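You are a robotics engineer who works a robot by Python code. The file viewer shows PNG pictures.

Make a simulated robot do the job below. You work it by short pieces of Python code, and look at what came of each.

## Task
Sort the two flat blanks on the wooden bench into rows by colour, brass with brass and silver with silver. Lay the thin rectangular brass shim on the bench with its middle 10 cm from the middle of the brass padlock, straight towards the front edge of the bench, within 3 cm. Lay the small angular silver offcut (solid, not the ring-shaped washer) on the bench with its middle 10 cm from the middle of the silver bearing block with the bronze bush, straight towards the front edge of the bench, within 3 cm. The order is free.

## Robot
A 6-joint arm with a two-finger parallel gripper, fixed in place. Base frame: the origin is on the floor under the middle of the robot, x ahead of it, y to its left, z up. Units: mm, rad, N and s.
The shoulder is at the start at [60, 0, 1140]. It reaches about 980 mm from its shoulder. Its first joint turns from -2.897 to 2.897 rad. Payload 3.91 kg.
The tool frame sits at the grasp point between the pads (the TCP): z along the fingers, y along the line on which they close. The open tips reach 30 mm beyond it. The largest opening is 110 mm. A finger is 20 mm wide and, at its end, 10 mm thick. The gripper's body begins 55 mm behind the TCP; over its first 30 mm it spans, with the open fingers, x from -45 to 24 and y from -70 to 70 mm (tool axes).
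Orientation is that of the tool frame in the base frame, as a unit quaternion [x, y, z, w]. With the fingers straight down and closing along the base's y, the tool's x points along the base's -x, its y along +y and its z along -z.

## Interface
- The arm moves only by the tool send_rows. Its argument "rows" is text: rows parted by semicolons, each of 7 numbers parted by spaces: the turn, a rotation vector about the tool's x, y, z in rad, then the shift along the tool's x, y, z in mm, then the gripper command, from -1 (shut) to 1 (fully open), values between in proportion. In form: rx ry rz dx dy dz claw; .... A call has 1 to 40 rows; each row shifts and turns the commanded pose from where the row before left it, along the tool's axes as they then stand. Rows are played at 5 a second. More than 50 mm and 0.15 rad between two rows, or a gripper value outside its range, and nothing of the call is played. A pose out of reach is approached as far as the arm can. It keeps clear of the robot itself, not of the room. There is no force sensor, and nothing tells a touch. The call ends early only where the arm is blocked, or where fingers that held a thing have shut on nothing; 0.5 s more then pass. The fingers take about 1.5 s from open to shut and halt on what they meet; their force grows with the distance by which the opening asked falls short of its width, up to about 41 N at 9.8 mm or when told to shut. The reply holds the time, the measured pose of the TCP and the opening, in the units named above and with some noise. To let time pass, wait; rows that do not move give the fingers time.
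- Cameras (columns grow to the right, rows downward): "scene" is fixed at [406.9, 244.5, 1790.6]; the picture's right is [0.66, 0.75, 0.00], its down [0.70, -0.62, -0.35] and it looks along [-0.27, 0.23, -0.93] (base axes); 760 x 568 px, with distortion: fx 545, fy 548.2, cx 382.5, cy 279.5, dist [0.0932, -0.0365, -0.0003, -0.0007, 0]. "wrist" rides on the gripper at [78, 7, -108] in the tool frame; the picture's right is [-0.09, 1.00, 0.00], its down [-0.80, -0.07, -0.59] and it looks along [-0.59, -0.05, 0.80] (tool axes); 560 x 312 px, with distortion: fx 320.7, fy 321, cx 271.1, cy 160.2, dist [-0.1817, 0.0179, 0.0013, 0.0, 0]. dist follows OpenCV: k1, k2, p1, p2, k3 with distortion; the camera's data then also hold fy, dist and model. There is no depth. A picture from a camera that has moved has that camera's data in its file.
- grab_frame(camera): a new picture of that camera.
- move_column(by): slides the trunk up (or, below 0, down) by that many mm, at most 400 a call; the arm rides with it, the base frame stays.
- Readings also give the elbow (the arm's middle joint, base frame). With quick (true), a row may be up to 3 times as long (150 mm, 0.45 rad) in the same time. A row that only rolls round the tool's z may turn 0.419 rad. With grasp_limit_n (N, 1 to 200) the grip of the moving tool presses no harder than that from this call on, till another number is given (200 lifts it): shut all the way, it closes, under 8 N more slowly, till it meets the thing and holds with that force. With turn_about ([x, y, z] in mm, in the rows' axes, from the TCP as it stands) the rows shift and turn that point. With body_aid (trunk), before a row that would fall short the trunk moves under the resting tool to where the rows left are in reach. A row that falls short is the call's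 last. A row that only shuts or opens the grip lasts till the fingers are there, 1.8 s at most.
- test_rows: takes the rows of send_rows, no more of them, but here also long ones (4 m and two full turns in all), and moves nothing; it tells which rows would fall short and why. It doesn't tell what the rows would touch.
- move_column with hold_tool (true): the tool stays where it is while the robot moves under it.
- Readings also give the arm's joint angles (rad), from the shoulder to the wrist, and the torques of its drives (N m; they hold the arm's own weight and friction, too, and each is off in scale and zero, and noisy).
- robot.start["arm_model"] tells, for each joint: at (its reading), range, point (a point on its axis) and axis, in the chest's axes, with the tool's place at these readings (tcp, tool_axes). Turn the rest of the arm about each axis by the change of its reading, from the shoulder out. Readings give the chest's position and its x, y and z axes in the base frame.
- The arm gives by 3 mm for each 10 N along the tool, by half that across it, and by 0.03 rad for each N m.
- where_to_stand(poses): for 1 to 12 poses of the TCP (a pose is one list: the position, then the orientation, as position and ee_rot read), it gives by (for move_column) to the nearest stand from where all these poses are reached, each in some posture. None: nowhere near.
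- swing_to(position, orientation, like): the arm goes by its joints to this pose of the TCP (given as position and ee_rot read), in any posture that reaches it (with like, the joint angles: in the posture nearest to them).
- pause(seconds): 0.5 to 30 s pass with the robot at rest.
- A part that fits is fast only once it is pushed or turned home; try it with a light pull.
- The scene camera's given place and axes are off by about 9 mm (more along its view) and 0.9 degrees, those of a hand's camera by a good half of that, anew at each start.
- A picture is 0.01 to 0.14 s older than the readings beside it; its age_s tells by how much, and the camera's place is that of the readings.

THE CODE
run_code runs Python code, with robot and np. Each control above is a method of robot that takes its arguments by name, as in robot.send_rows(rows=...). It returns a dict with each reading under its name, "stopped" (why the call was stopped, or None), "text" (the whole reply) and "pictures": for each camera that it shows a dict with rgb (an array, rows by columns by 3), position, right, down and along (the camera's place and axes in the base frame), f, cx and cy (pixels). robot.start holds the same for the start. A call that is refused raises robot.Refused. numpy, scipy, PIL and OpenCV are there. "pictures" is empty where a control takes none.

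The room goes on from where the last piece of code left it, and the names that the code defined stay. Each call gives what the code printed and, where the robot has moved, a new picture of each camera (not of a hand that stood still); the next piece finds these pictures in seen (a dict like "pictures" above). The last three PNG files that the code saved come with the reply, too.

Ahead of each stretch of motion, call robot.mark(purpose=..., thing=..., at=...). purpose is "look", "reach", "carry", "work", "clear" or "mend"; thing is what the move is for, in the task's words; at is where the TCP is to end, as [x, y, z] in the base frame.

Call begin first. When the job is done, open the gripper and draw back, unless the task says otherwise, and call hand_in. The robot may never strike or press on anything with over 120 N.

Request:
begin()

```text
The code runs in /workdir/runs/start0.
time_s: 0.0
position: [-31.0, 479.4, 1137.7]
ee_rot: [0.001, 1.0, 0.0, 0.0]
width: 109.9
joint angles: [-1.759, 0.307, 0.0, 1.834, 0.0, 1.002, 1.759]
joint torques: [0.61, -16.4, 0.39, -7.12, -0.26, -0.24, 0.21]
elbow: [31.6, 153.5, 1512.6]
trunk travel left (down, up): [-565.0, 45.0]
chest position: [0.2, -0.2, 1140.6]
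chest axes: [[1.0, -0.0003, 0.0001], [0.0003, 1.0, -0.0001], [-0.0001, 0.0001, 1.0]]
at 0 s; pictures: scene, wrist
```

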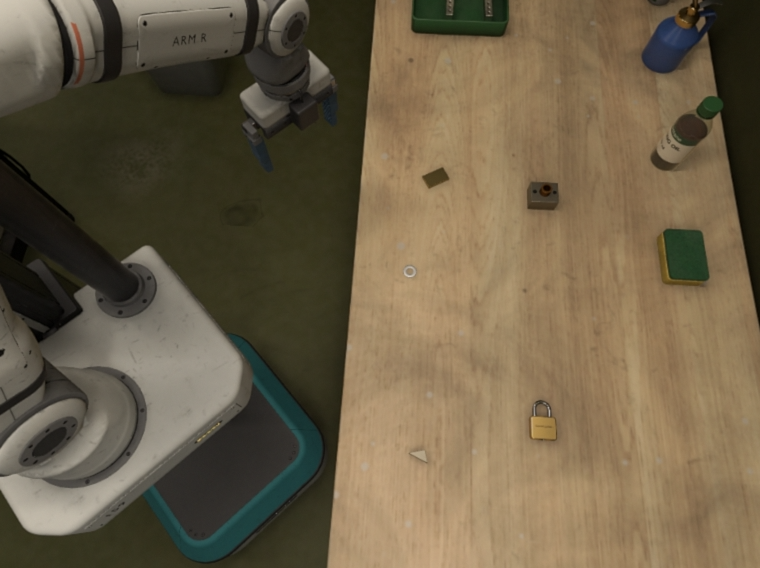

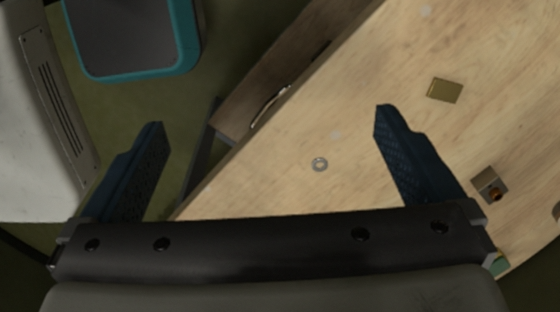

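```python
import cv2, PIL.Image as I
s=robot.start
for k,v in s.items():
    if k!='pictures': print(k,':',v)
for c,p in s['pictures'].items():
    print(c,{k:(v if k!='rgb' else v.shape) for k,v in p.items()})
sc=s['pictures']['scene']['rgb']; wr=s['pictures']['wrist']['rgb']
I.fromarray(sc).resize((1520,1136),I.LANCZOS).save('sc.png')
I.fromarray(wr).resize((1680,936),I.LANCZOS).save('wr.png')
```

```text
stopped : None
text : time_s: 0.0
position: [-31.0, 479.4, 1137.7]
ee_rot: [0.001, 1.0, 0.0, 0.0]
width: 109.9
joint angles: [-1.759, 0.307, 0.0, 1.834, 0.0, 1.002, 1.759]
joint torques: [0.61, -16.4, 0.39, -7.12, -0.26, -0.24, 0.21]
elbow: [31.6, 153.5, 1512.6]
trunk travel left (down, up): [-565.0, 45.0]
chest position: [0.2, -0.2, 1140.6]
chest axes: [[1.0, -0.0003, 0.0001], [0.0003, 1.0, -0.0001], [-0.0001, 0.0001, 1.0]]
time_s : 0.0
position : [-31.0, 479.4, 1137.7]
ee_rot : [0.001, 1.0, 0.0, 0.0]
width : 109.9
joint angles : [-1.759, 0.307, 0.0, 1.834, 0.0, 1.002, 1.759]
joint torques : [0.61, -16.4, 0.39, -7.12, -0.26, -0.24, 0.21]
elbow : [31.6, 153.5, 1512.6]
trunk travel left (down, up) : [-565.0, 45.0]
chest position : [0.2, -0.2, 1140.6]
chest axes : [[1.0, -0.0003, 0.0001], [0.0003, 1.0, -0.0001], [-0.0001, 0.0001, 1.0]]
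arm_model : {'at': [-1.75982, 0.30631, 0.0, 1.83382, 0.0, 1.0013, 1.75999], 'range': [[-2.86234, 2.86234], [-1.46608, 2.05949], [0.0, 0.0], [0.03491, 2.56563], [-2.86234, 2.86234], [-2.00713, 2.00713], [-3.00197, 3.00197]], 'point': [[60.1, -0.1, -159.9], [60.1, -0.1, 0.1], [53.3, 35.4, 114.6], [30.7, 153.7, 370.1], [8.1, 271.7, 338.2], [-31.7, 479.8, 202.5], [-31.7, 479.9, 132.5]], 'axis': [[-0.0001, 0.0001, -1.0], [-0.9822, -0.1879, 0.0001], [0.0, 0.0, 0.0], [-0.9822, -0.1879, 0.0001], [-0.1583, 0.8273, -0.5391], [-0.9822, -0.1879, 0.0], [-0.0001, 0.0001, -1.0]], 'slides': [False, False, False, False, False, False, False], 'tcp': [-31.7, 479.9, -2.5], 'tool_axes': [[-1.0, 0.0002, 0.0001], [0.0002, 1.0, 0.0001], [-0.0001, 0.0001, -1.0]]}
scene {'position': array([ 406.9,  244.5, 1790.6]), 'right': array([0.6609, 0.7505, 0.    ]), 'down': array([ 0.7016, -0.6179, -0.3549]), 'along': array([-0.2664,  0.2346, -0.9349]), 'f': 545.0, 'cx': 382.5, 'cy': 279.5, 'fy': 548.2, 'dist': array([ 0.0932, -0.0365, -0.0003, -0.0007,  0.    ]), 'model': 'radial', 'age_s': 0.072, 'rgb': (568, 760, 3)}
wrist {'position': array([-110. ,  487.1, 1245.3]), 'right': array([0.0892, 0.996 , 0.002 ]), 'down': array([ 0.8009, -0.0729,  0.5944]), 'along': array([ 0.5922, -0.0514, -0.8042]), 'f': 320.7, 'cx': 271.1, 'cy': 160.2, 'fy': 321.0, 'dist': array([-0.1817,  0.0179,  0.0013,  0.    ,  0.    ]), 'model': 'radial', 'age_s': 0.025, 'rgb': (312, 560, 3)}
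at 0 s; pictures: sc.png, wr.png
```

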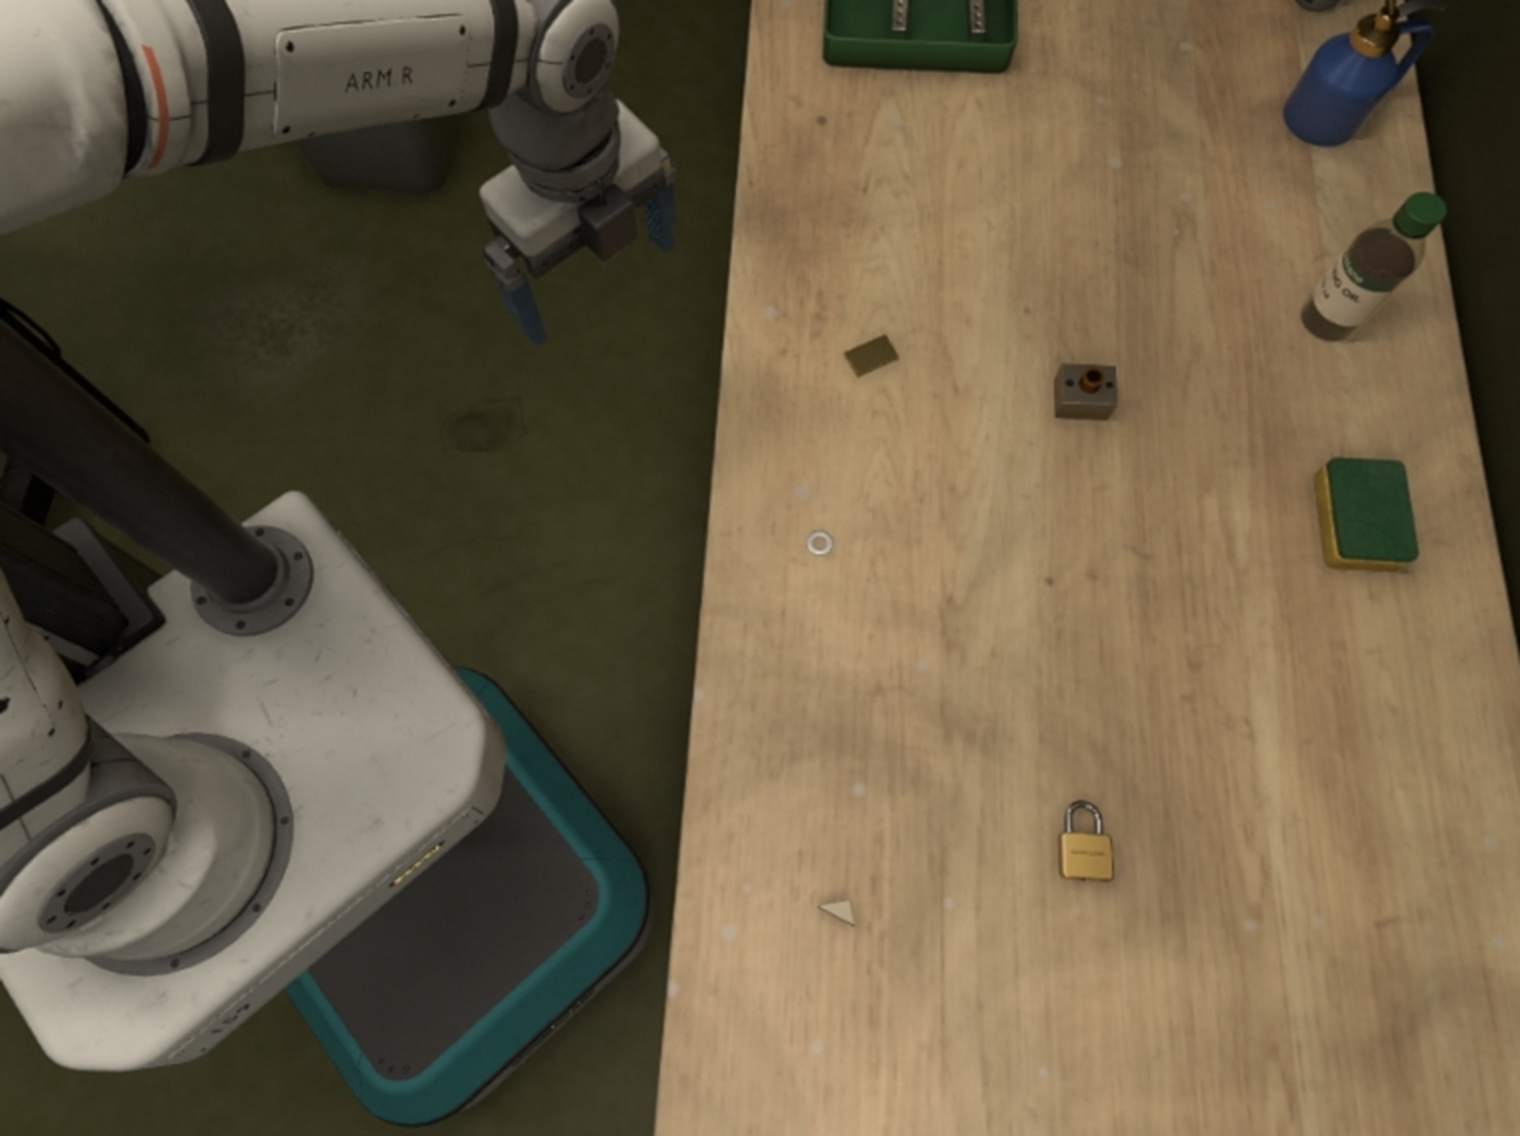

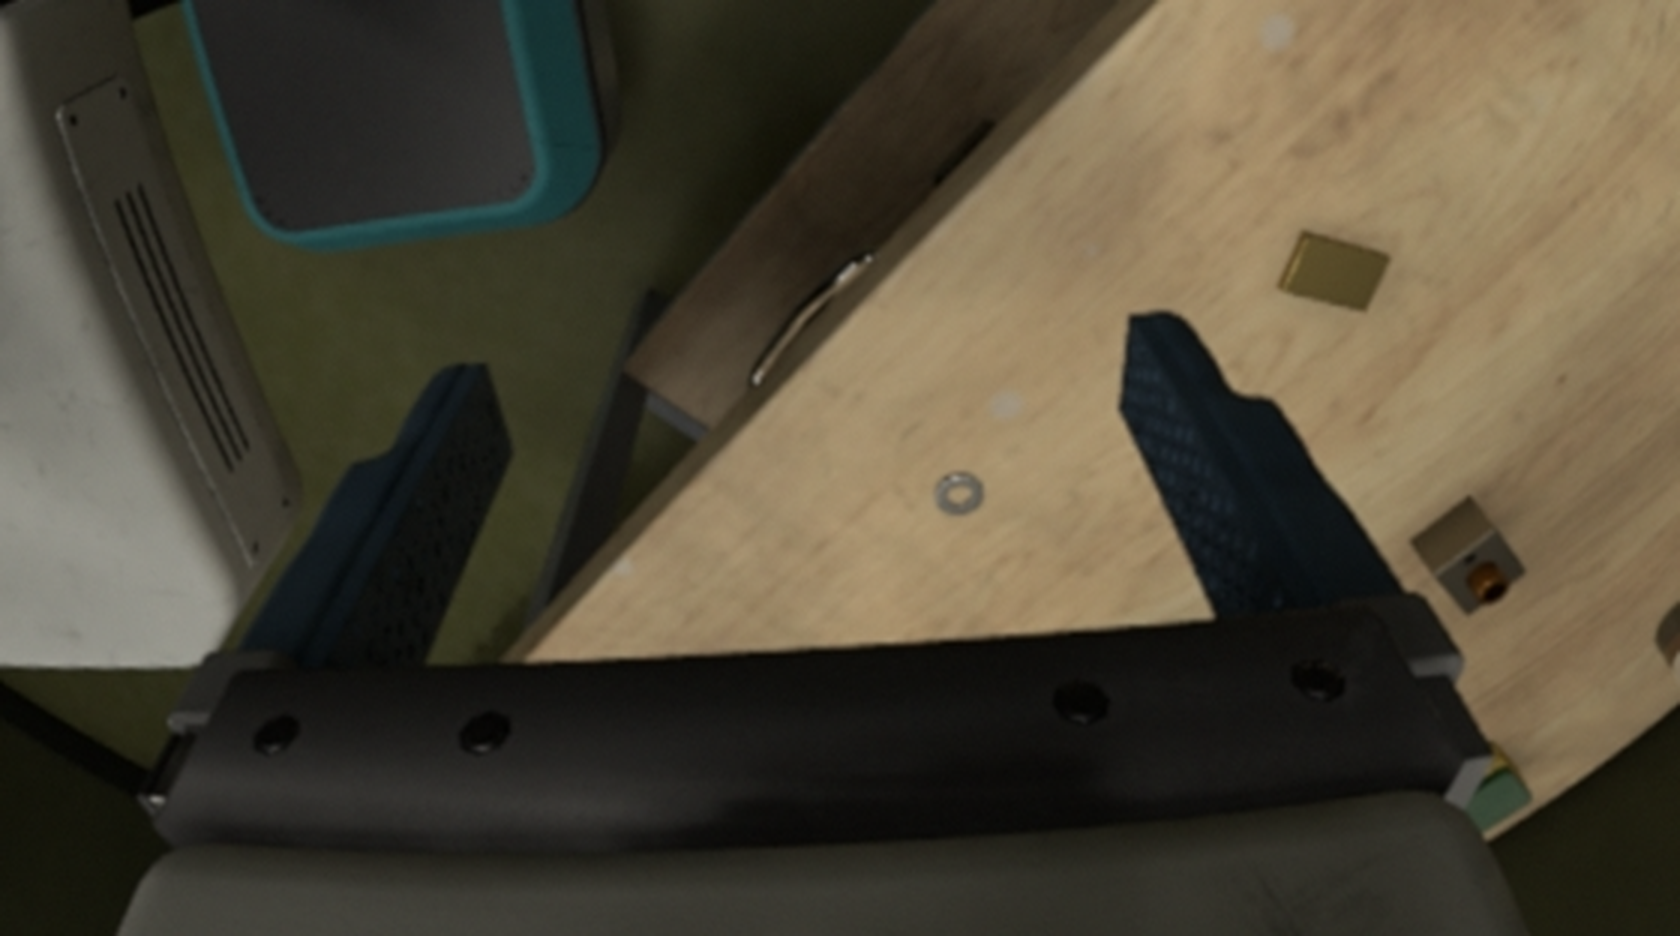

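```python
from scipy.spatial.transform import Rotation as Rot
def KD(p): return np.array([[p['f'],0,p['cx']],[0,p['fy'],p['cy']],[0,0,1.]]),np.array(p['dist'],float)
def RM(p):
    M=np.array([p['right'],p['down'],p['along']],float).T
    u,_,vt=np.linalg.svd(M); return u@vt
def ray(p,uv):
    K,D=KD(p)
    n=cv2.undistortPointsIter(np.array([[uv]],float),K,D,None,None,(3,100,1e-9))[0,0]
    d=RM(p)@np.array([n[0],n[1],1]); return np.array(p['position'],float),d/np.linalg.norm(d)
def onz(p,uv,z):
    o,d=ray(p,uv); return o+d*(z-o[2])/d[2]
def proj(p,X):
    K,D=KD(p); X=np.atleast_2d(np.array(X,float))
    c=(X-p['position'])@RM(p)
    return cv2.projectPoints(c,np.zeros(3),np.zeros(3),K,D)[0][:,0]
def tri(obs):
    A=np.zeros((3,3));b=np.zeros(3);rs=[ray(p,uv) for p,uv in obs]
    for o,d in rs:
        M=np.eye(3)-np.outer(d,d);A+=M;b+=M@o
    X=np.linalg.solve(A,b)
    return X,[float(np.linalg.norm(np.cross(X-o,d))) for o,d in rs]
def crop(p,c,r,k,name=None):
    im=p['rgb'] if isinstance(p,dict) else p
    x0,y0=int(c[0]-r),int(c[1]-r)
    o=I.fromarray(im).crop((x0,y0,x0+2*r,y0+2*r)).resize((2*r*k,2*r*k),I.BICUBIC)
    if name:o.save(name)
    return o
def avg(cam,n=8):
    ps=[robot.grab_frame(camera=cam)['pictures'][cam] for _ in range(n)]
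    p=dict(ps[0]); p['rgb']=np.mean([q['rgb'] for q in ps],0).round().astype(np.uint8)
    for k in('position','right','down','along'):p[k]=np.mean([q[k] for q in ps],0)
    return p
np.set_printoptions(precision=2,suppress=True)
S0=avg('scene');W0=avg('wrist')
print(W0['position'],W0['along'])
for n,a,b in [('washer',(409.3,271),(319.3,164)),('shim',(435.4,177.6),(444.5,89.8)),('stain1',(384,156),(425.3,10.3)),('stain2',(400,246),(335.3,134.7)),('bush',(546,187.5),(497,196))]:
    print(n,*tri([(S0,a),(W0,b)]))
ims=[crop(S0,c,24,10) for c in [(435,178),(419,456),(543,196),(543,421)]]+[crop(W0,(444,90),24,10),crop(W0,(490,185),24,10)]
o=I.new('RGB',(1440,960))
for i,m in enumerate(ims):o.paste(m,(i%3*480,i//3*480))
o.save('c.png')
```

```text
[-110.   487.1 1245.3] [ 0.59 -0.05 -0.8 ]
washer [168.25 525.67 882.  ] [6.223855449379544, 6.223855449379506]
shim [ 60.98 686.96 889.35] [4.849538754913059, 4.849538754913229]
stain1 [-38.34 645.56 890.63] [5.75442604746403, 5.754426047464079]
stain2 [120.76 546.56 882.06] [6.90029947999957, 6.900299479999609]
bush [221.88 800.42 926.88] [3.063649883032554, 3.063649883032559]
at 0 s; pictures: c.png
```

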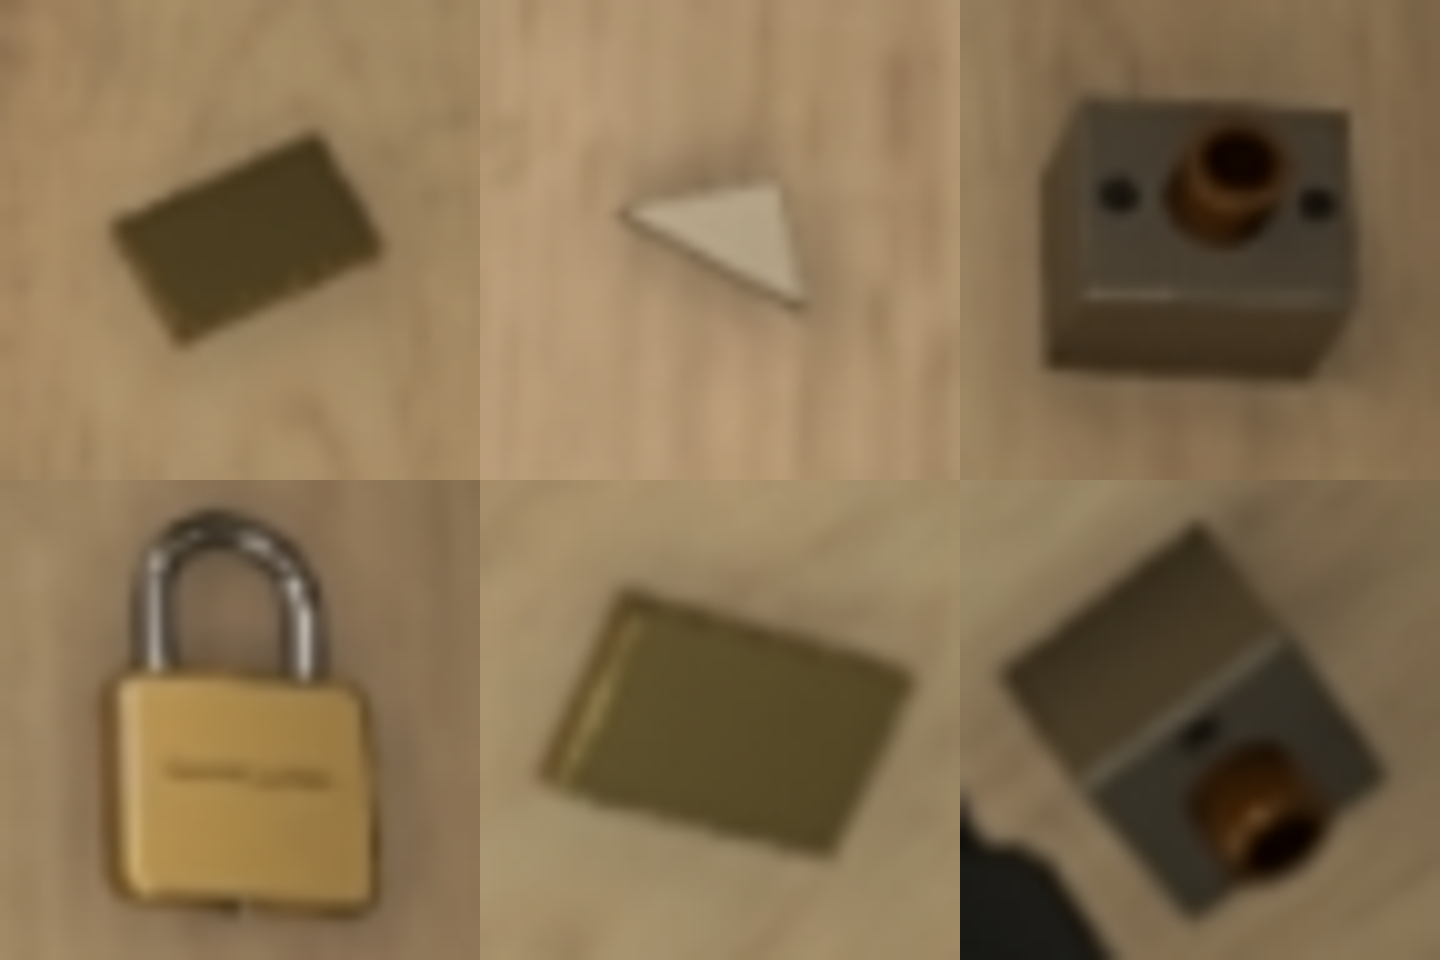

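```python
Z=885
def cpx(c,xy,off=(0,0),r=24,k=10): return (int(c[0]-r)+(xy[0]-off[0]+.5)/k-.5,int(c[1]-r)+(xy[1]-off[1]+.5)/k-.5)
shimS=[cpx((435,178),q) for q in[(110,222),(318,130),(385,250),(180,348)]]
triS=[cpx((419,456),q,(480,0)) for q in[(620,212),(779,183),(805,305)]]
for n,L in(('shim',shimS),('tri',triS)):
    P=np.array([onz(S0,q,Z+2) for q in L]);print(n,P,P.mean(0));E=np.roll(P,-1,0)-P;print(np.linalg.norm(E,axis=1),np.degrees(np.arctan2(E[:,1],E[:,0])))
print('lock',onz(S0,(542.5,421),Z+8),onz(S0,(543,428),Z+8))
print('block',onz(S0,(544.5,191.5),Z+28))
g=S0['rgb'].astype(float).sum(2)
ed=[]
for v in range(10,560,10):
    u0=int(376-48*v/568); seg=g[v,u0-12:u0+13]; d=np.diff(seg); i=d.argmax()
    w=d[max(i-2,0):i+3].clip(0); ed.append((u0-12+.5+(w*np.arange(max(i-2,0),i+3)[:len(w)]).sum()/w.sum(),v))
E=np.array([onz(S0,q,Z) for q in ed]);c=E.mean(0);u,s_,vt=np.linalg.svd(E-c);print(c,vt[0],s_,np.degrees(np.arctan2(vt[0,1],vt[0,0])))
print(robot.start['arm_model'])
I.fromarray(W0['rgb']).crop((60,80,500,260)).resize((1760,720),I.BICUBIC).point(lambda v:min(255,int(255*(v/255)**.55))).save('w.png')
I.fromarray(S0['rgb']).crop((220,40,360,180)).resize((1120,1120),I.BICUBIC).point(lambda v:min(255,int(255*(v/255)**.55))).save('s.png')
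```

```text
shim [[ 41.02 665.77 887.  ]
 [ 52.68 709.11 887.  ]
 [ 80.06 700.67 887.  ]
 [ 69.65 657.28 887.  ]] [ 60.85 683.21 887.  ]
[44.89 28.65 44.61 29.86] [  74.95  -17.14 -103.49  163.5 ]
tri [[393.79 310.65 887.  ]
 [407.13 332.36 887.  ]
 [422.82 323.21 887.  ]] [407.91 322.07 887.  ]
[25.47 18.16 31.62] [  58.43  -30.25 -156.61]
lock [498.12 502.48 893.  ] [505.79 495.15 893.  ]
block [223.81 797.73 913.  ]
[ 90.53 453.69 885.  ] [ 0.71 -0.71  0.  ] [2256.91    1.18    0.  ] -44.84970612696734
{'at': [-1.75982, 0.30631, 0.0, 1.83382, 0.0, 1.0013, 1.75999], 'range': [[-2.86234, 2.86234], [-1.46608, 2.05949], [0.0, 0.0], [0.03491, 2.56563], [-2.86234, 2.86234], [-2.00713, 2.00713], [-3.00197, 3.00197]], 'point': [[60.1, -0.1, -159.9], [60.1, -0.1, 0.1], [53.3, 35.4, 114.6], [30.7, 153.7, 370.1], [8.1, 271.7, 338.2], [-31.7, 479.8, 202.5], [-31.7, 479.9, 132.5]], 'axis': [[-0.0001, 0.0001, -1.0], [-0.9822, -0.1879, 0.0001], [0.0, 0.0, 0.0], [-0.9822, -0.1879, 0.0001], [-0.1583, 0.8273, -0.5391], [-0.9822, -0.1879, 0.0], [-0.0001, 0.0001, -1.0]], 'slides': [False, False, False, False, False, False, False], 'tcp': [-31.7, 479.9, -2.5], 'tool_axes': [[-1.0, 0.0002, 0.0001], [0.0002, 1.0, 0.0001], [-0.0001, 0.0001, -1.0]]}
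at 0 s; pictures: w.png, s.png
```

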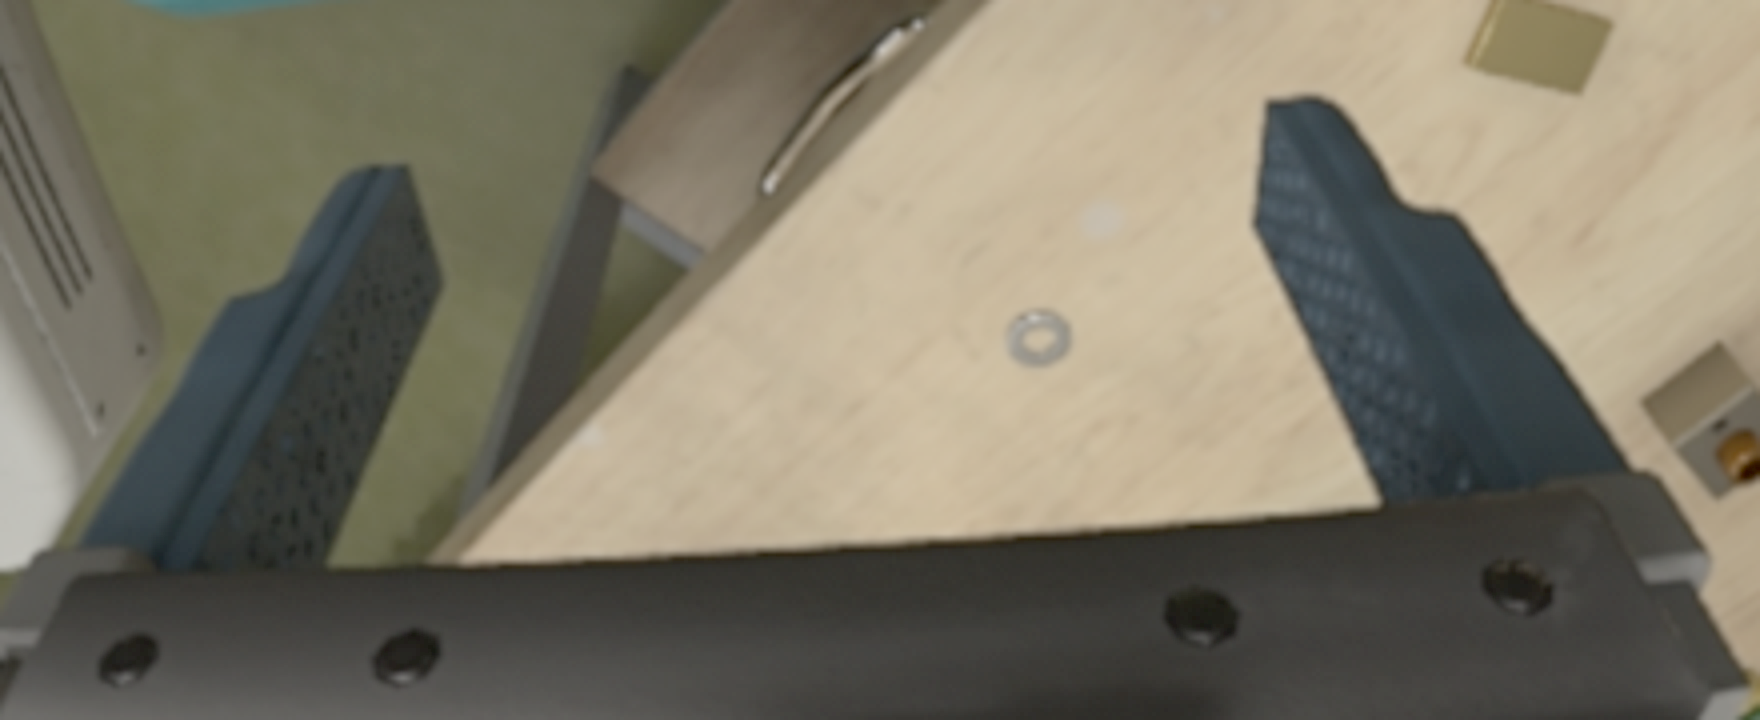

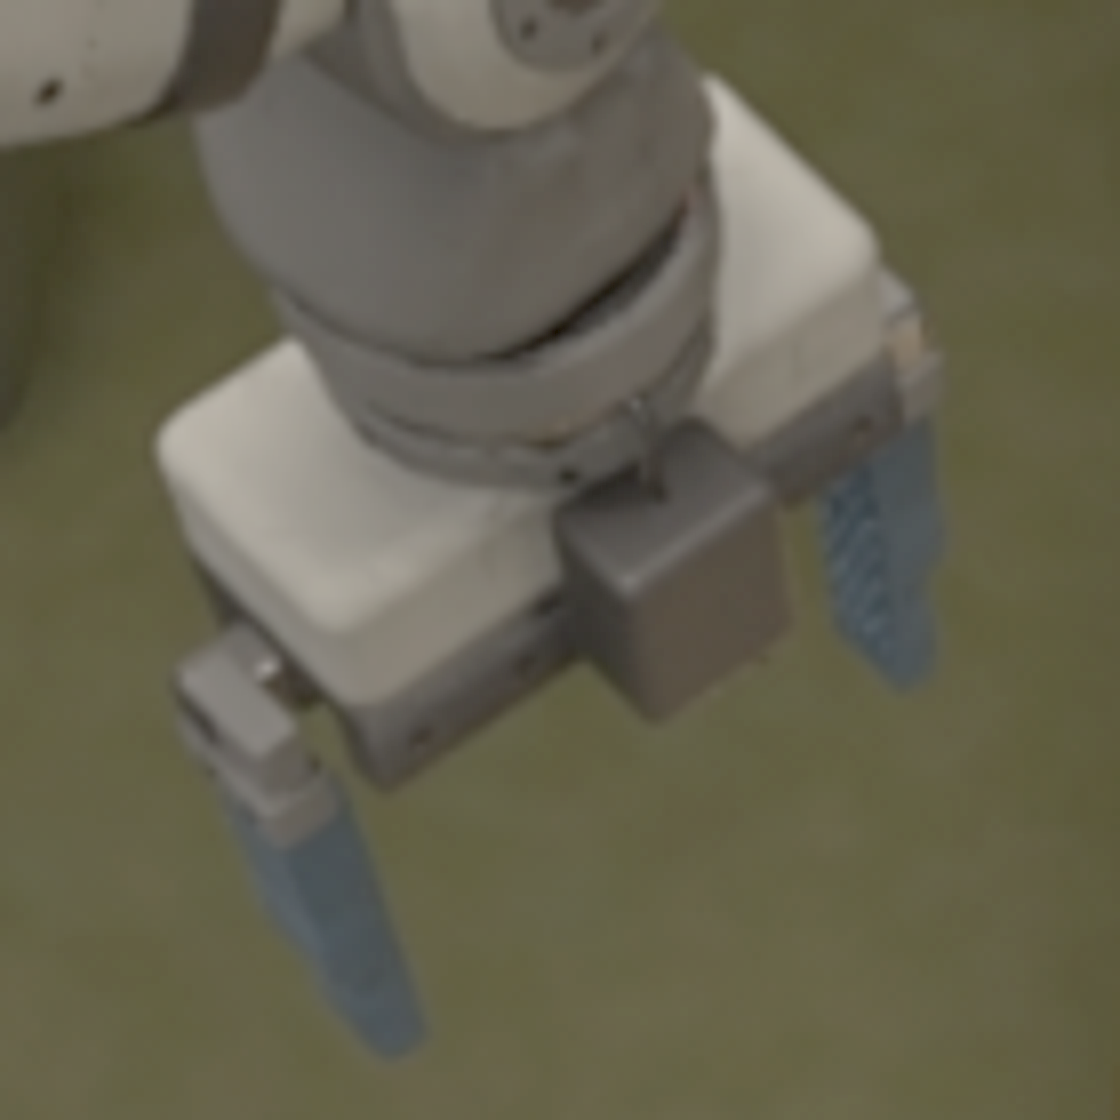

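```python
def Ryaw(a):  # a: direction of tool y in base, degrees
    a=np.radians(a);y=np.array([np.cos(a),np.sin(a),0]);z=np.array([0,0,-1.]);return np.array([np.cross(y,z),y,z]).T
cmd={'p':np.array([-31.4,479.6,1137.9]),'a':90.,'w':110.}
def plan(pts,a=None,w=None,vmax=40,n=None,wspan=(0,1),aspan=(0,1),ease=True):
    # Bezier through control points pts (last = goal), eased
    from math import comb
    a=cmd['a'] if a is None else a; w=cmd['w'] if w is None else w
    C=np.vstack([cmd['p']]+[np.array(q,float) for q in pts]);m=len(C)-1
    t=np.linspace(0,1,600);B=sum(comb(m,i)*(t**i*(1-t)**(m-i))[:,None]*C[i] for i in range(m+1))
    L=np.r_[0,np.cumsum(np.linalg.norm(np.diff(B,axis=0),axis=1))]
    if n is None:n=int(max(2,np.ceil(1.5*L[-1]/vmax),np.ceil(1.5*abs(np.radians(a-cmd['a']))/.14/(aspan[1]-aspan[0]))))
    rows=[];p0=cmd['p'];a0=cmd['a']
    for i in range(1,n+1):
        u=i/n;s=3*u*u-2*u**3 if ease else u
        p=np.array([np.interp(s*L[-1],L,B[:,k]) for k in range(3)]) if L[-1]>1e-6 else C[-1]
        ai=cmd['a']+(a-cmd['a'])*np.clip((s-aspan[0])/(aspan[1]-aspan[0]),0,1)
        wi=cmd['w']+(w-cmd['w'])*np.clip((u-wspan[0])/(wspan[1]-wspan[0]),0,1)
        d=Ryaw(a0).T@(p-p0)
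        rows.append("0 0 %.5f %.3f %.3f %.3f %.4f"%(-np.radians(ai-a0),*d,wi/55-1));p0=p;a0=ai
    return rows,{'p':C[-1].copy(),'a':a,'w':w}
log=[]
def show(r):
    R=Rot.from_quat(r['ee_rot']).as_matrix()
    print('t',r['time_s'],'pos',r['position'],'cmd',cmd['p'],'yaw %.2f'%np.degrees(np.arctan2(R[1,1],R[0,1])),'zax',np.round(R[:,2]*1000),'w',r['width'],'stopped',r['stopped']);print(' q',r['joint angles'],'tau',r['joint torques'],'chest',r['chest position'])
def go(pts,kw={},**k):
    rows,new=plan(pts,**k);r=robot.send_rows(rows=';'.join(rows),**kw);cmd.update(new);log.append(r);show(r);return r
def q(a):return list(Rot.from_matrix(Ryaw(a)).as_quat())
print(robot.where_to_stand(poses=[[61,685,915]+q(75.7),[61,685,990]+q(75.7),[428,432,915]+q(90),[408,322,915]+q(113),[153,727,915]+q(113),[153,727,990]+q(113)])['text'])
rows,_=plan([[40,640,1090],[61,685,990]],a=75.7,w=66)
print(len(rows),robot.test_rows(rows=';'.join(rows))['text'])
g=robot.grab_frame(camera='wrist');print(g['text'],g.keys())
Rt=Rot.from_quat(s['ee_rot']).as_matrix();pt=np.array(s['position'])
print(proj(W0,[pt+Rt@np.array(x) for x in[(10,-55,30),(-10,-55,30),(10,55,30),(-10,55,30)]]))
print(Rt.T@(W0['position']-pt),Rt.T@RM(W0))
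```

```text
by: 0.0
11 every row is in reach
taken dict_keys(['stopped', 'text', 'taken', 'pictures'])
[[157.1  115.79]
 [167.62 148.86]
 [381.65  97.89]
 [377.75 133.21]]
[  79.02    7.54 -107.6 ] [[-0.09 -0.8  -0.59]
 [ 1.   -0.07 -0.05]
 [-0.   -0.59  0.8 ]]
at 0 s; pictures: scene, wrist
```

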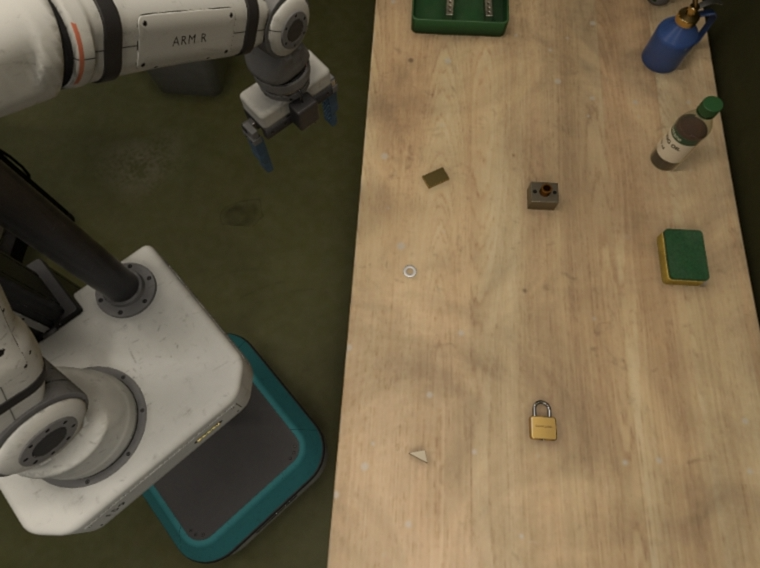

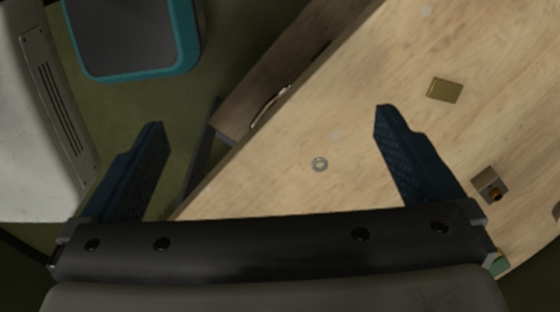

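```python
robot.mark(purpose='reach',thing='brass shim',at=[61,686,916])
r1=go([[55,672,1085],[61,686,985]],a=75.7,w=66)
W1=avg('wrist');S1=avg('scene')
I.fromarray(W1['rgb']).resize((1680,936),I.BICUBIC).save('w.png')
```

```text
t 2.7 pos [60.4, 686.1, 986.2] cmd [ 61. 686. 985.] yaw 75.99 zax [    4.    -0. -1000.] w 65.5 stopped None
 q [-1.571, 0.949, 0.0, 1.147, -0.003, 1.047, 1.817] tau [0.78, -26.02, 0.4, -7.4, -0.3, -0.3, 0.16] chest [0.2, -0.3, 1140.6]
at 3 s; pictures: scene, wrist, w.png
```

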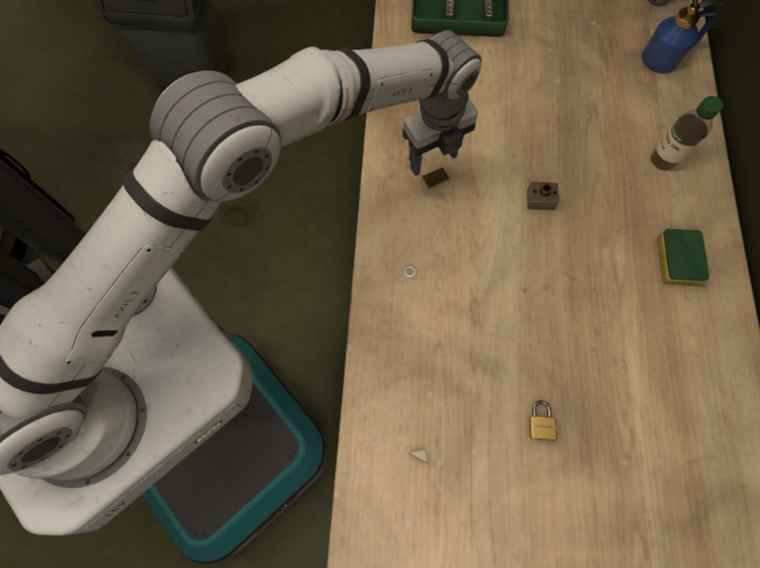

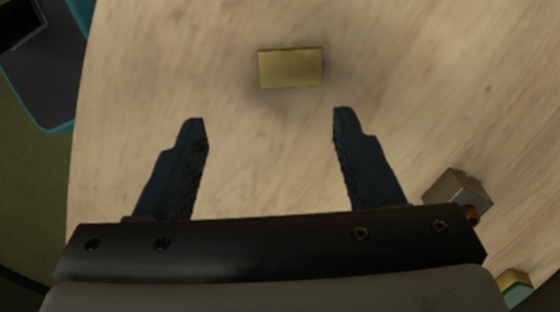

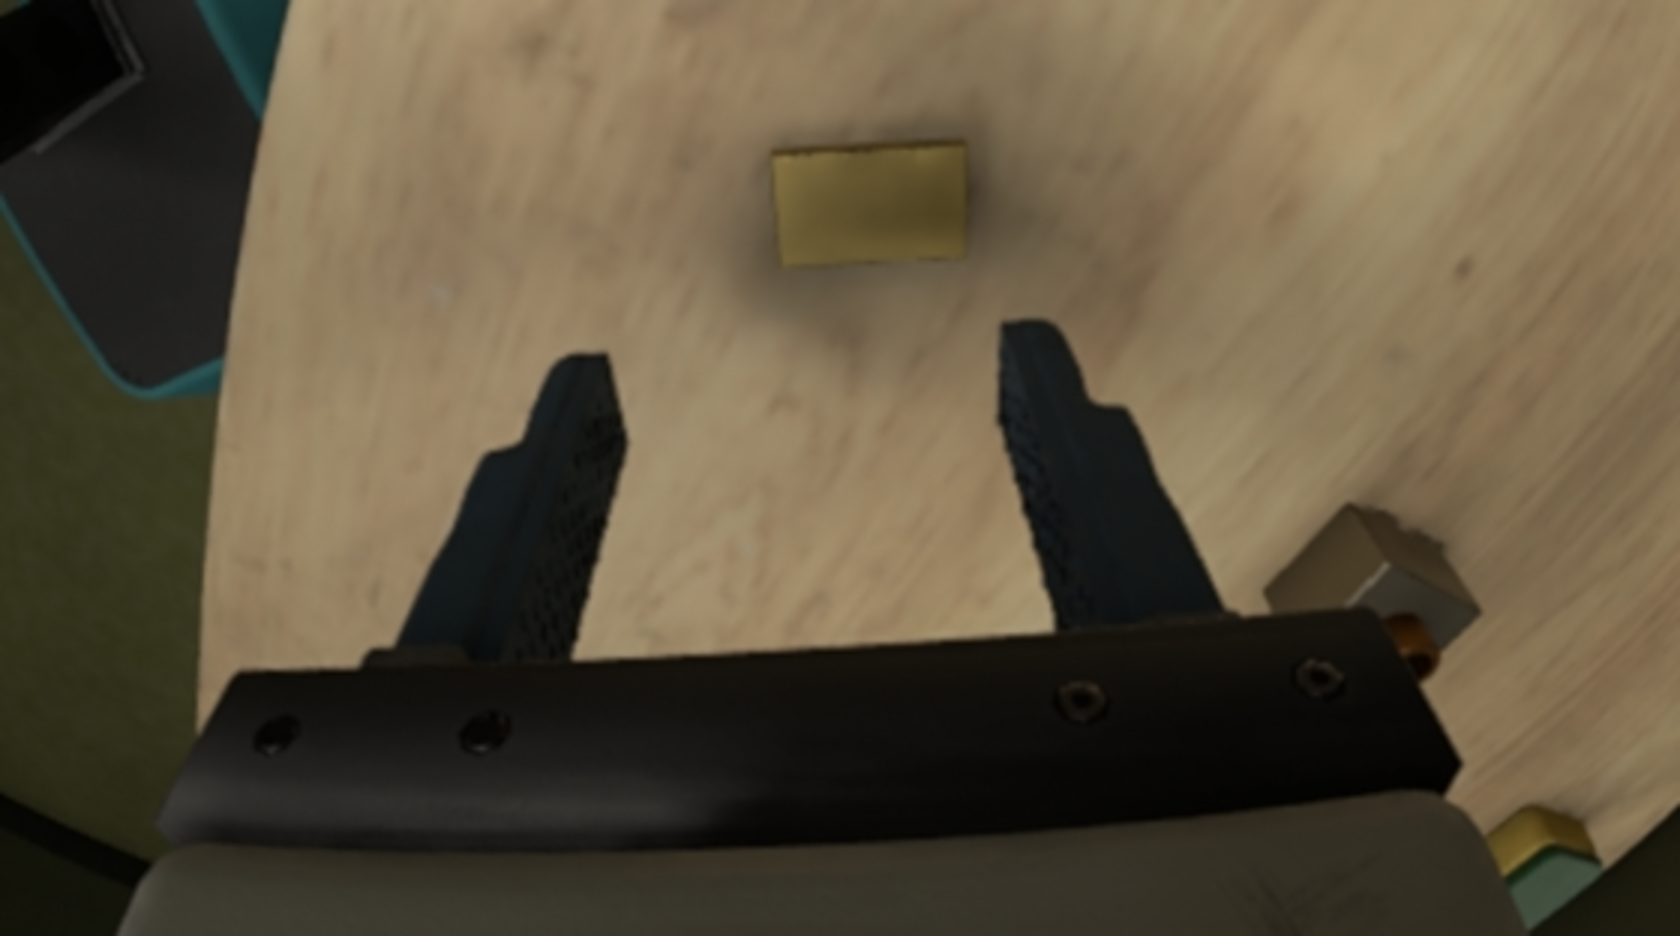

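```python
def rect(p,z,x0,x1,y0,y1,res=1.):
    xs=np.arange(x0,x1,res);ys=np.arange(y0,y1,res);X,Y=np.meshgrid(xs,ys)
    P=np.c_[X.ravel(),Y.ravel(),np.full(X.size,z)];c=(P-p['position'])@RM(p)
    n=c[:,:2]/c[:,2:];r2=(n**2).sum(1);k1,k2,p1,p2,_=p['dist'];f=1+k1*r2+k2*r2*r2
    u=p['f']*(n[:,0]*f+2*p1*n[:,0]*n[:,1]+p2*(r2+2*n[:,0]**2))+p['cx'];v=p['fy']*(n[:,1]*f+p1*(r2+2*n[:,1]**2)+2*p2*n[:,0]*n[:,1])+p['cy']
    bad=(c[:,2]<10)|(r2>2.2);u[bad]=-99
    return cv2.remap(p['rgb'],u.reshape(X.shape).astype('f4'),v.reshape(X.shape).astype('f4'),cv2.INTER_CUBIC)
o=np.hstack([rect(p,885,-100,350,450,950) for p in(S0,W0,W1)]);I.fromarray(o).save('r.png')
gam=lambda im,g=.55:im.point(lambda v:min(255,int(255*(v/255)**g)))
gam(I.fromarray(W1['rgb']).crop((170,30,370,170)).resize((1600,1120),I.BICUBIC)).save('w.png')
o=I.new('RGB',(1440,960))
for i,m in enumerate([crop(W0,(162,135),24,10),crop(W0,(378,120),24,10),crop(S1,(418,165),24,10),crop(S1,(452,150),24,10),crop(S0,(266,160),24,10),crop(S0,(332,115),24,10)]):o.paste(gam(m),(i%3*480,i//3*480))
o.save('c.png')
```

```text
at 3 s; pictures: r.png, w.png, c.png
```

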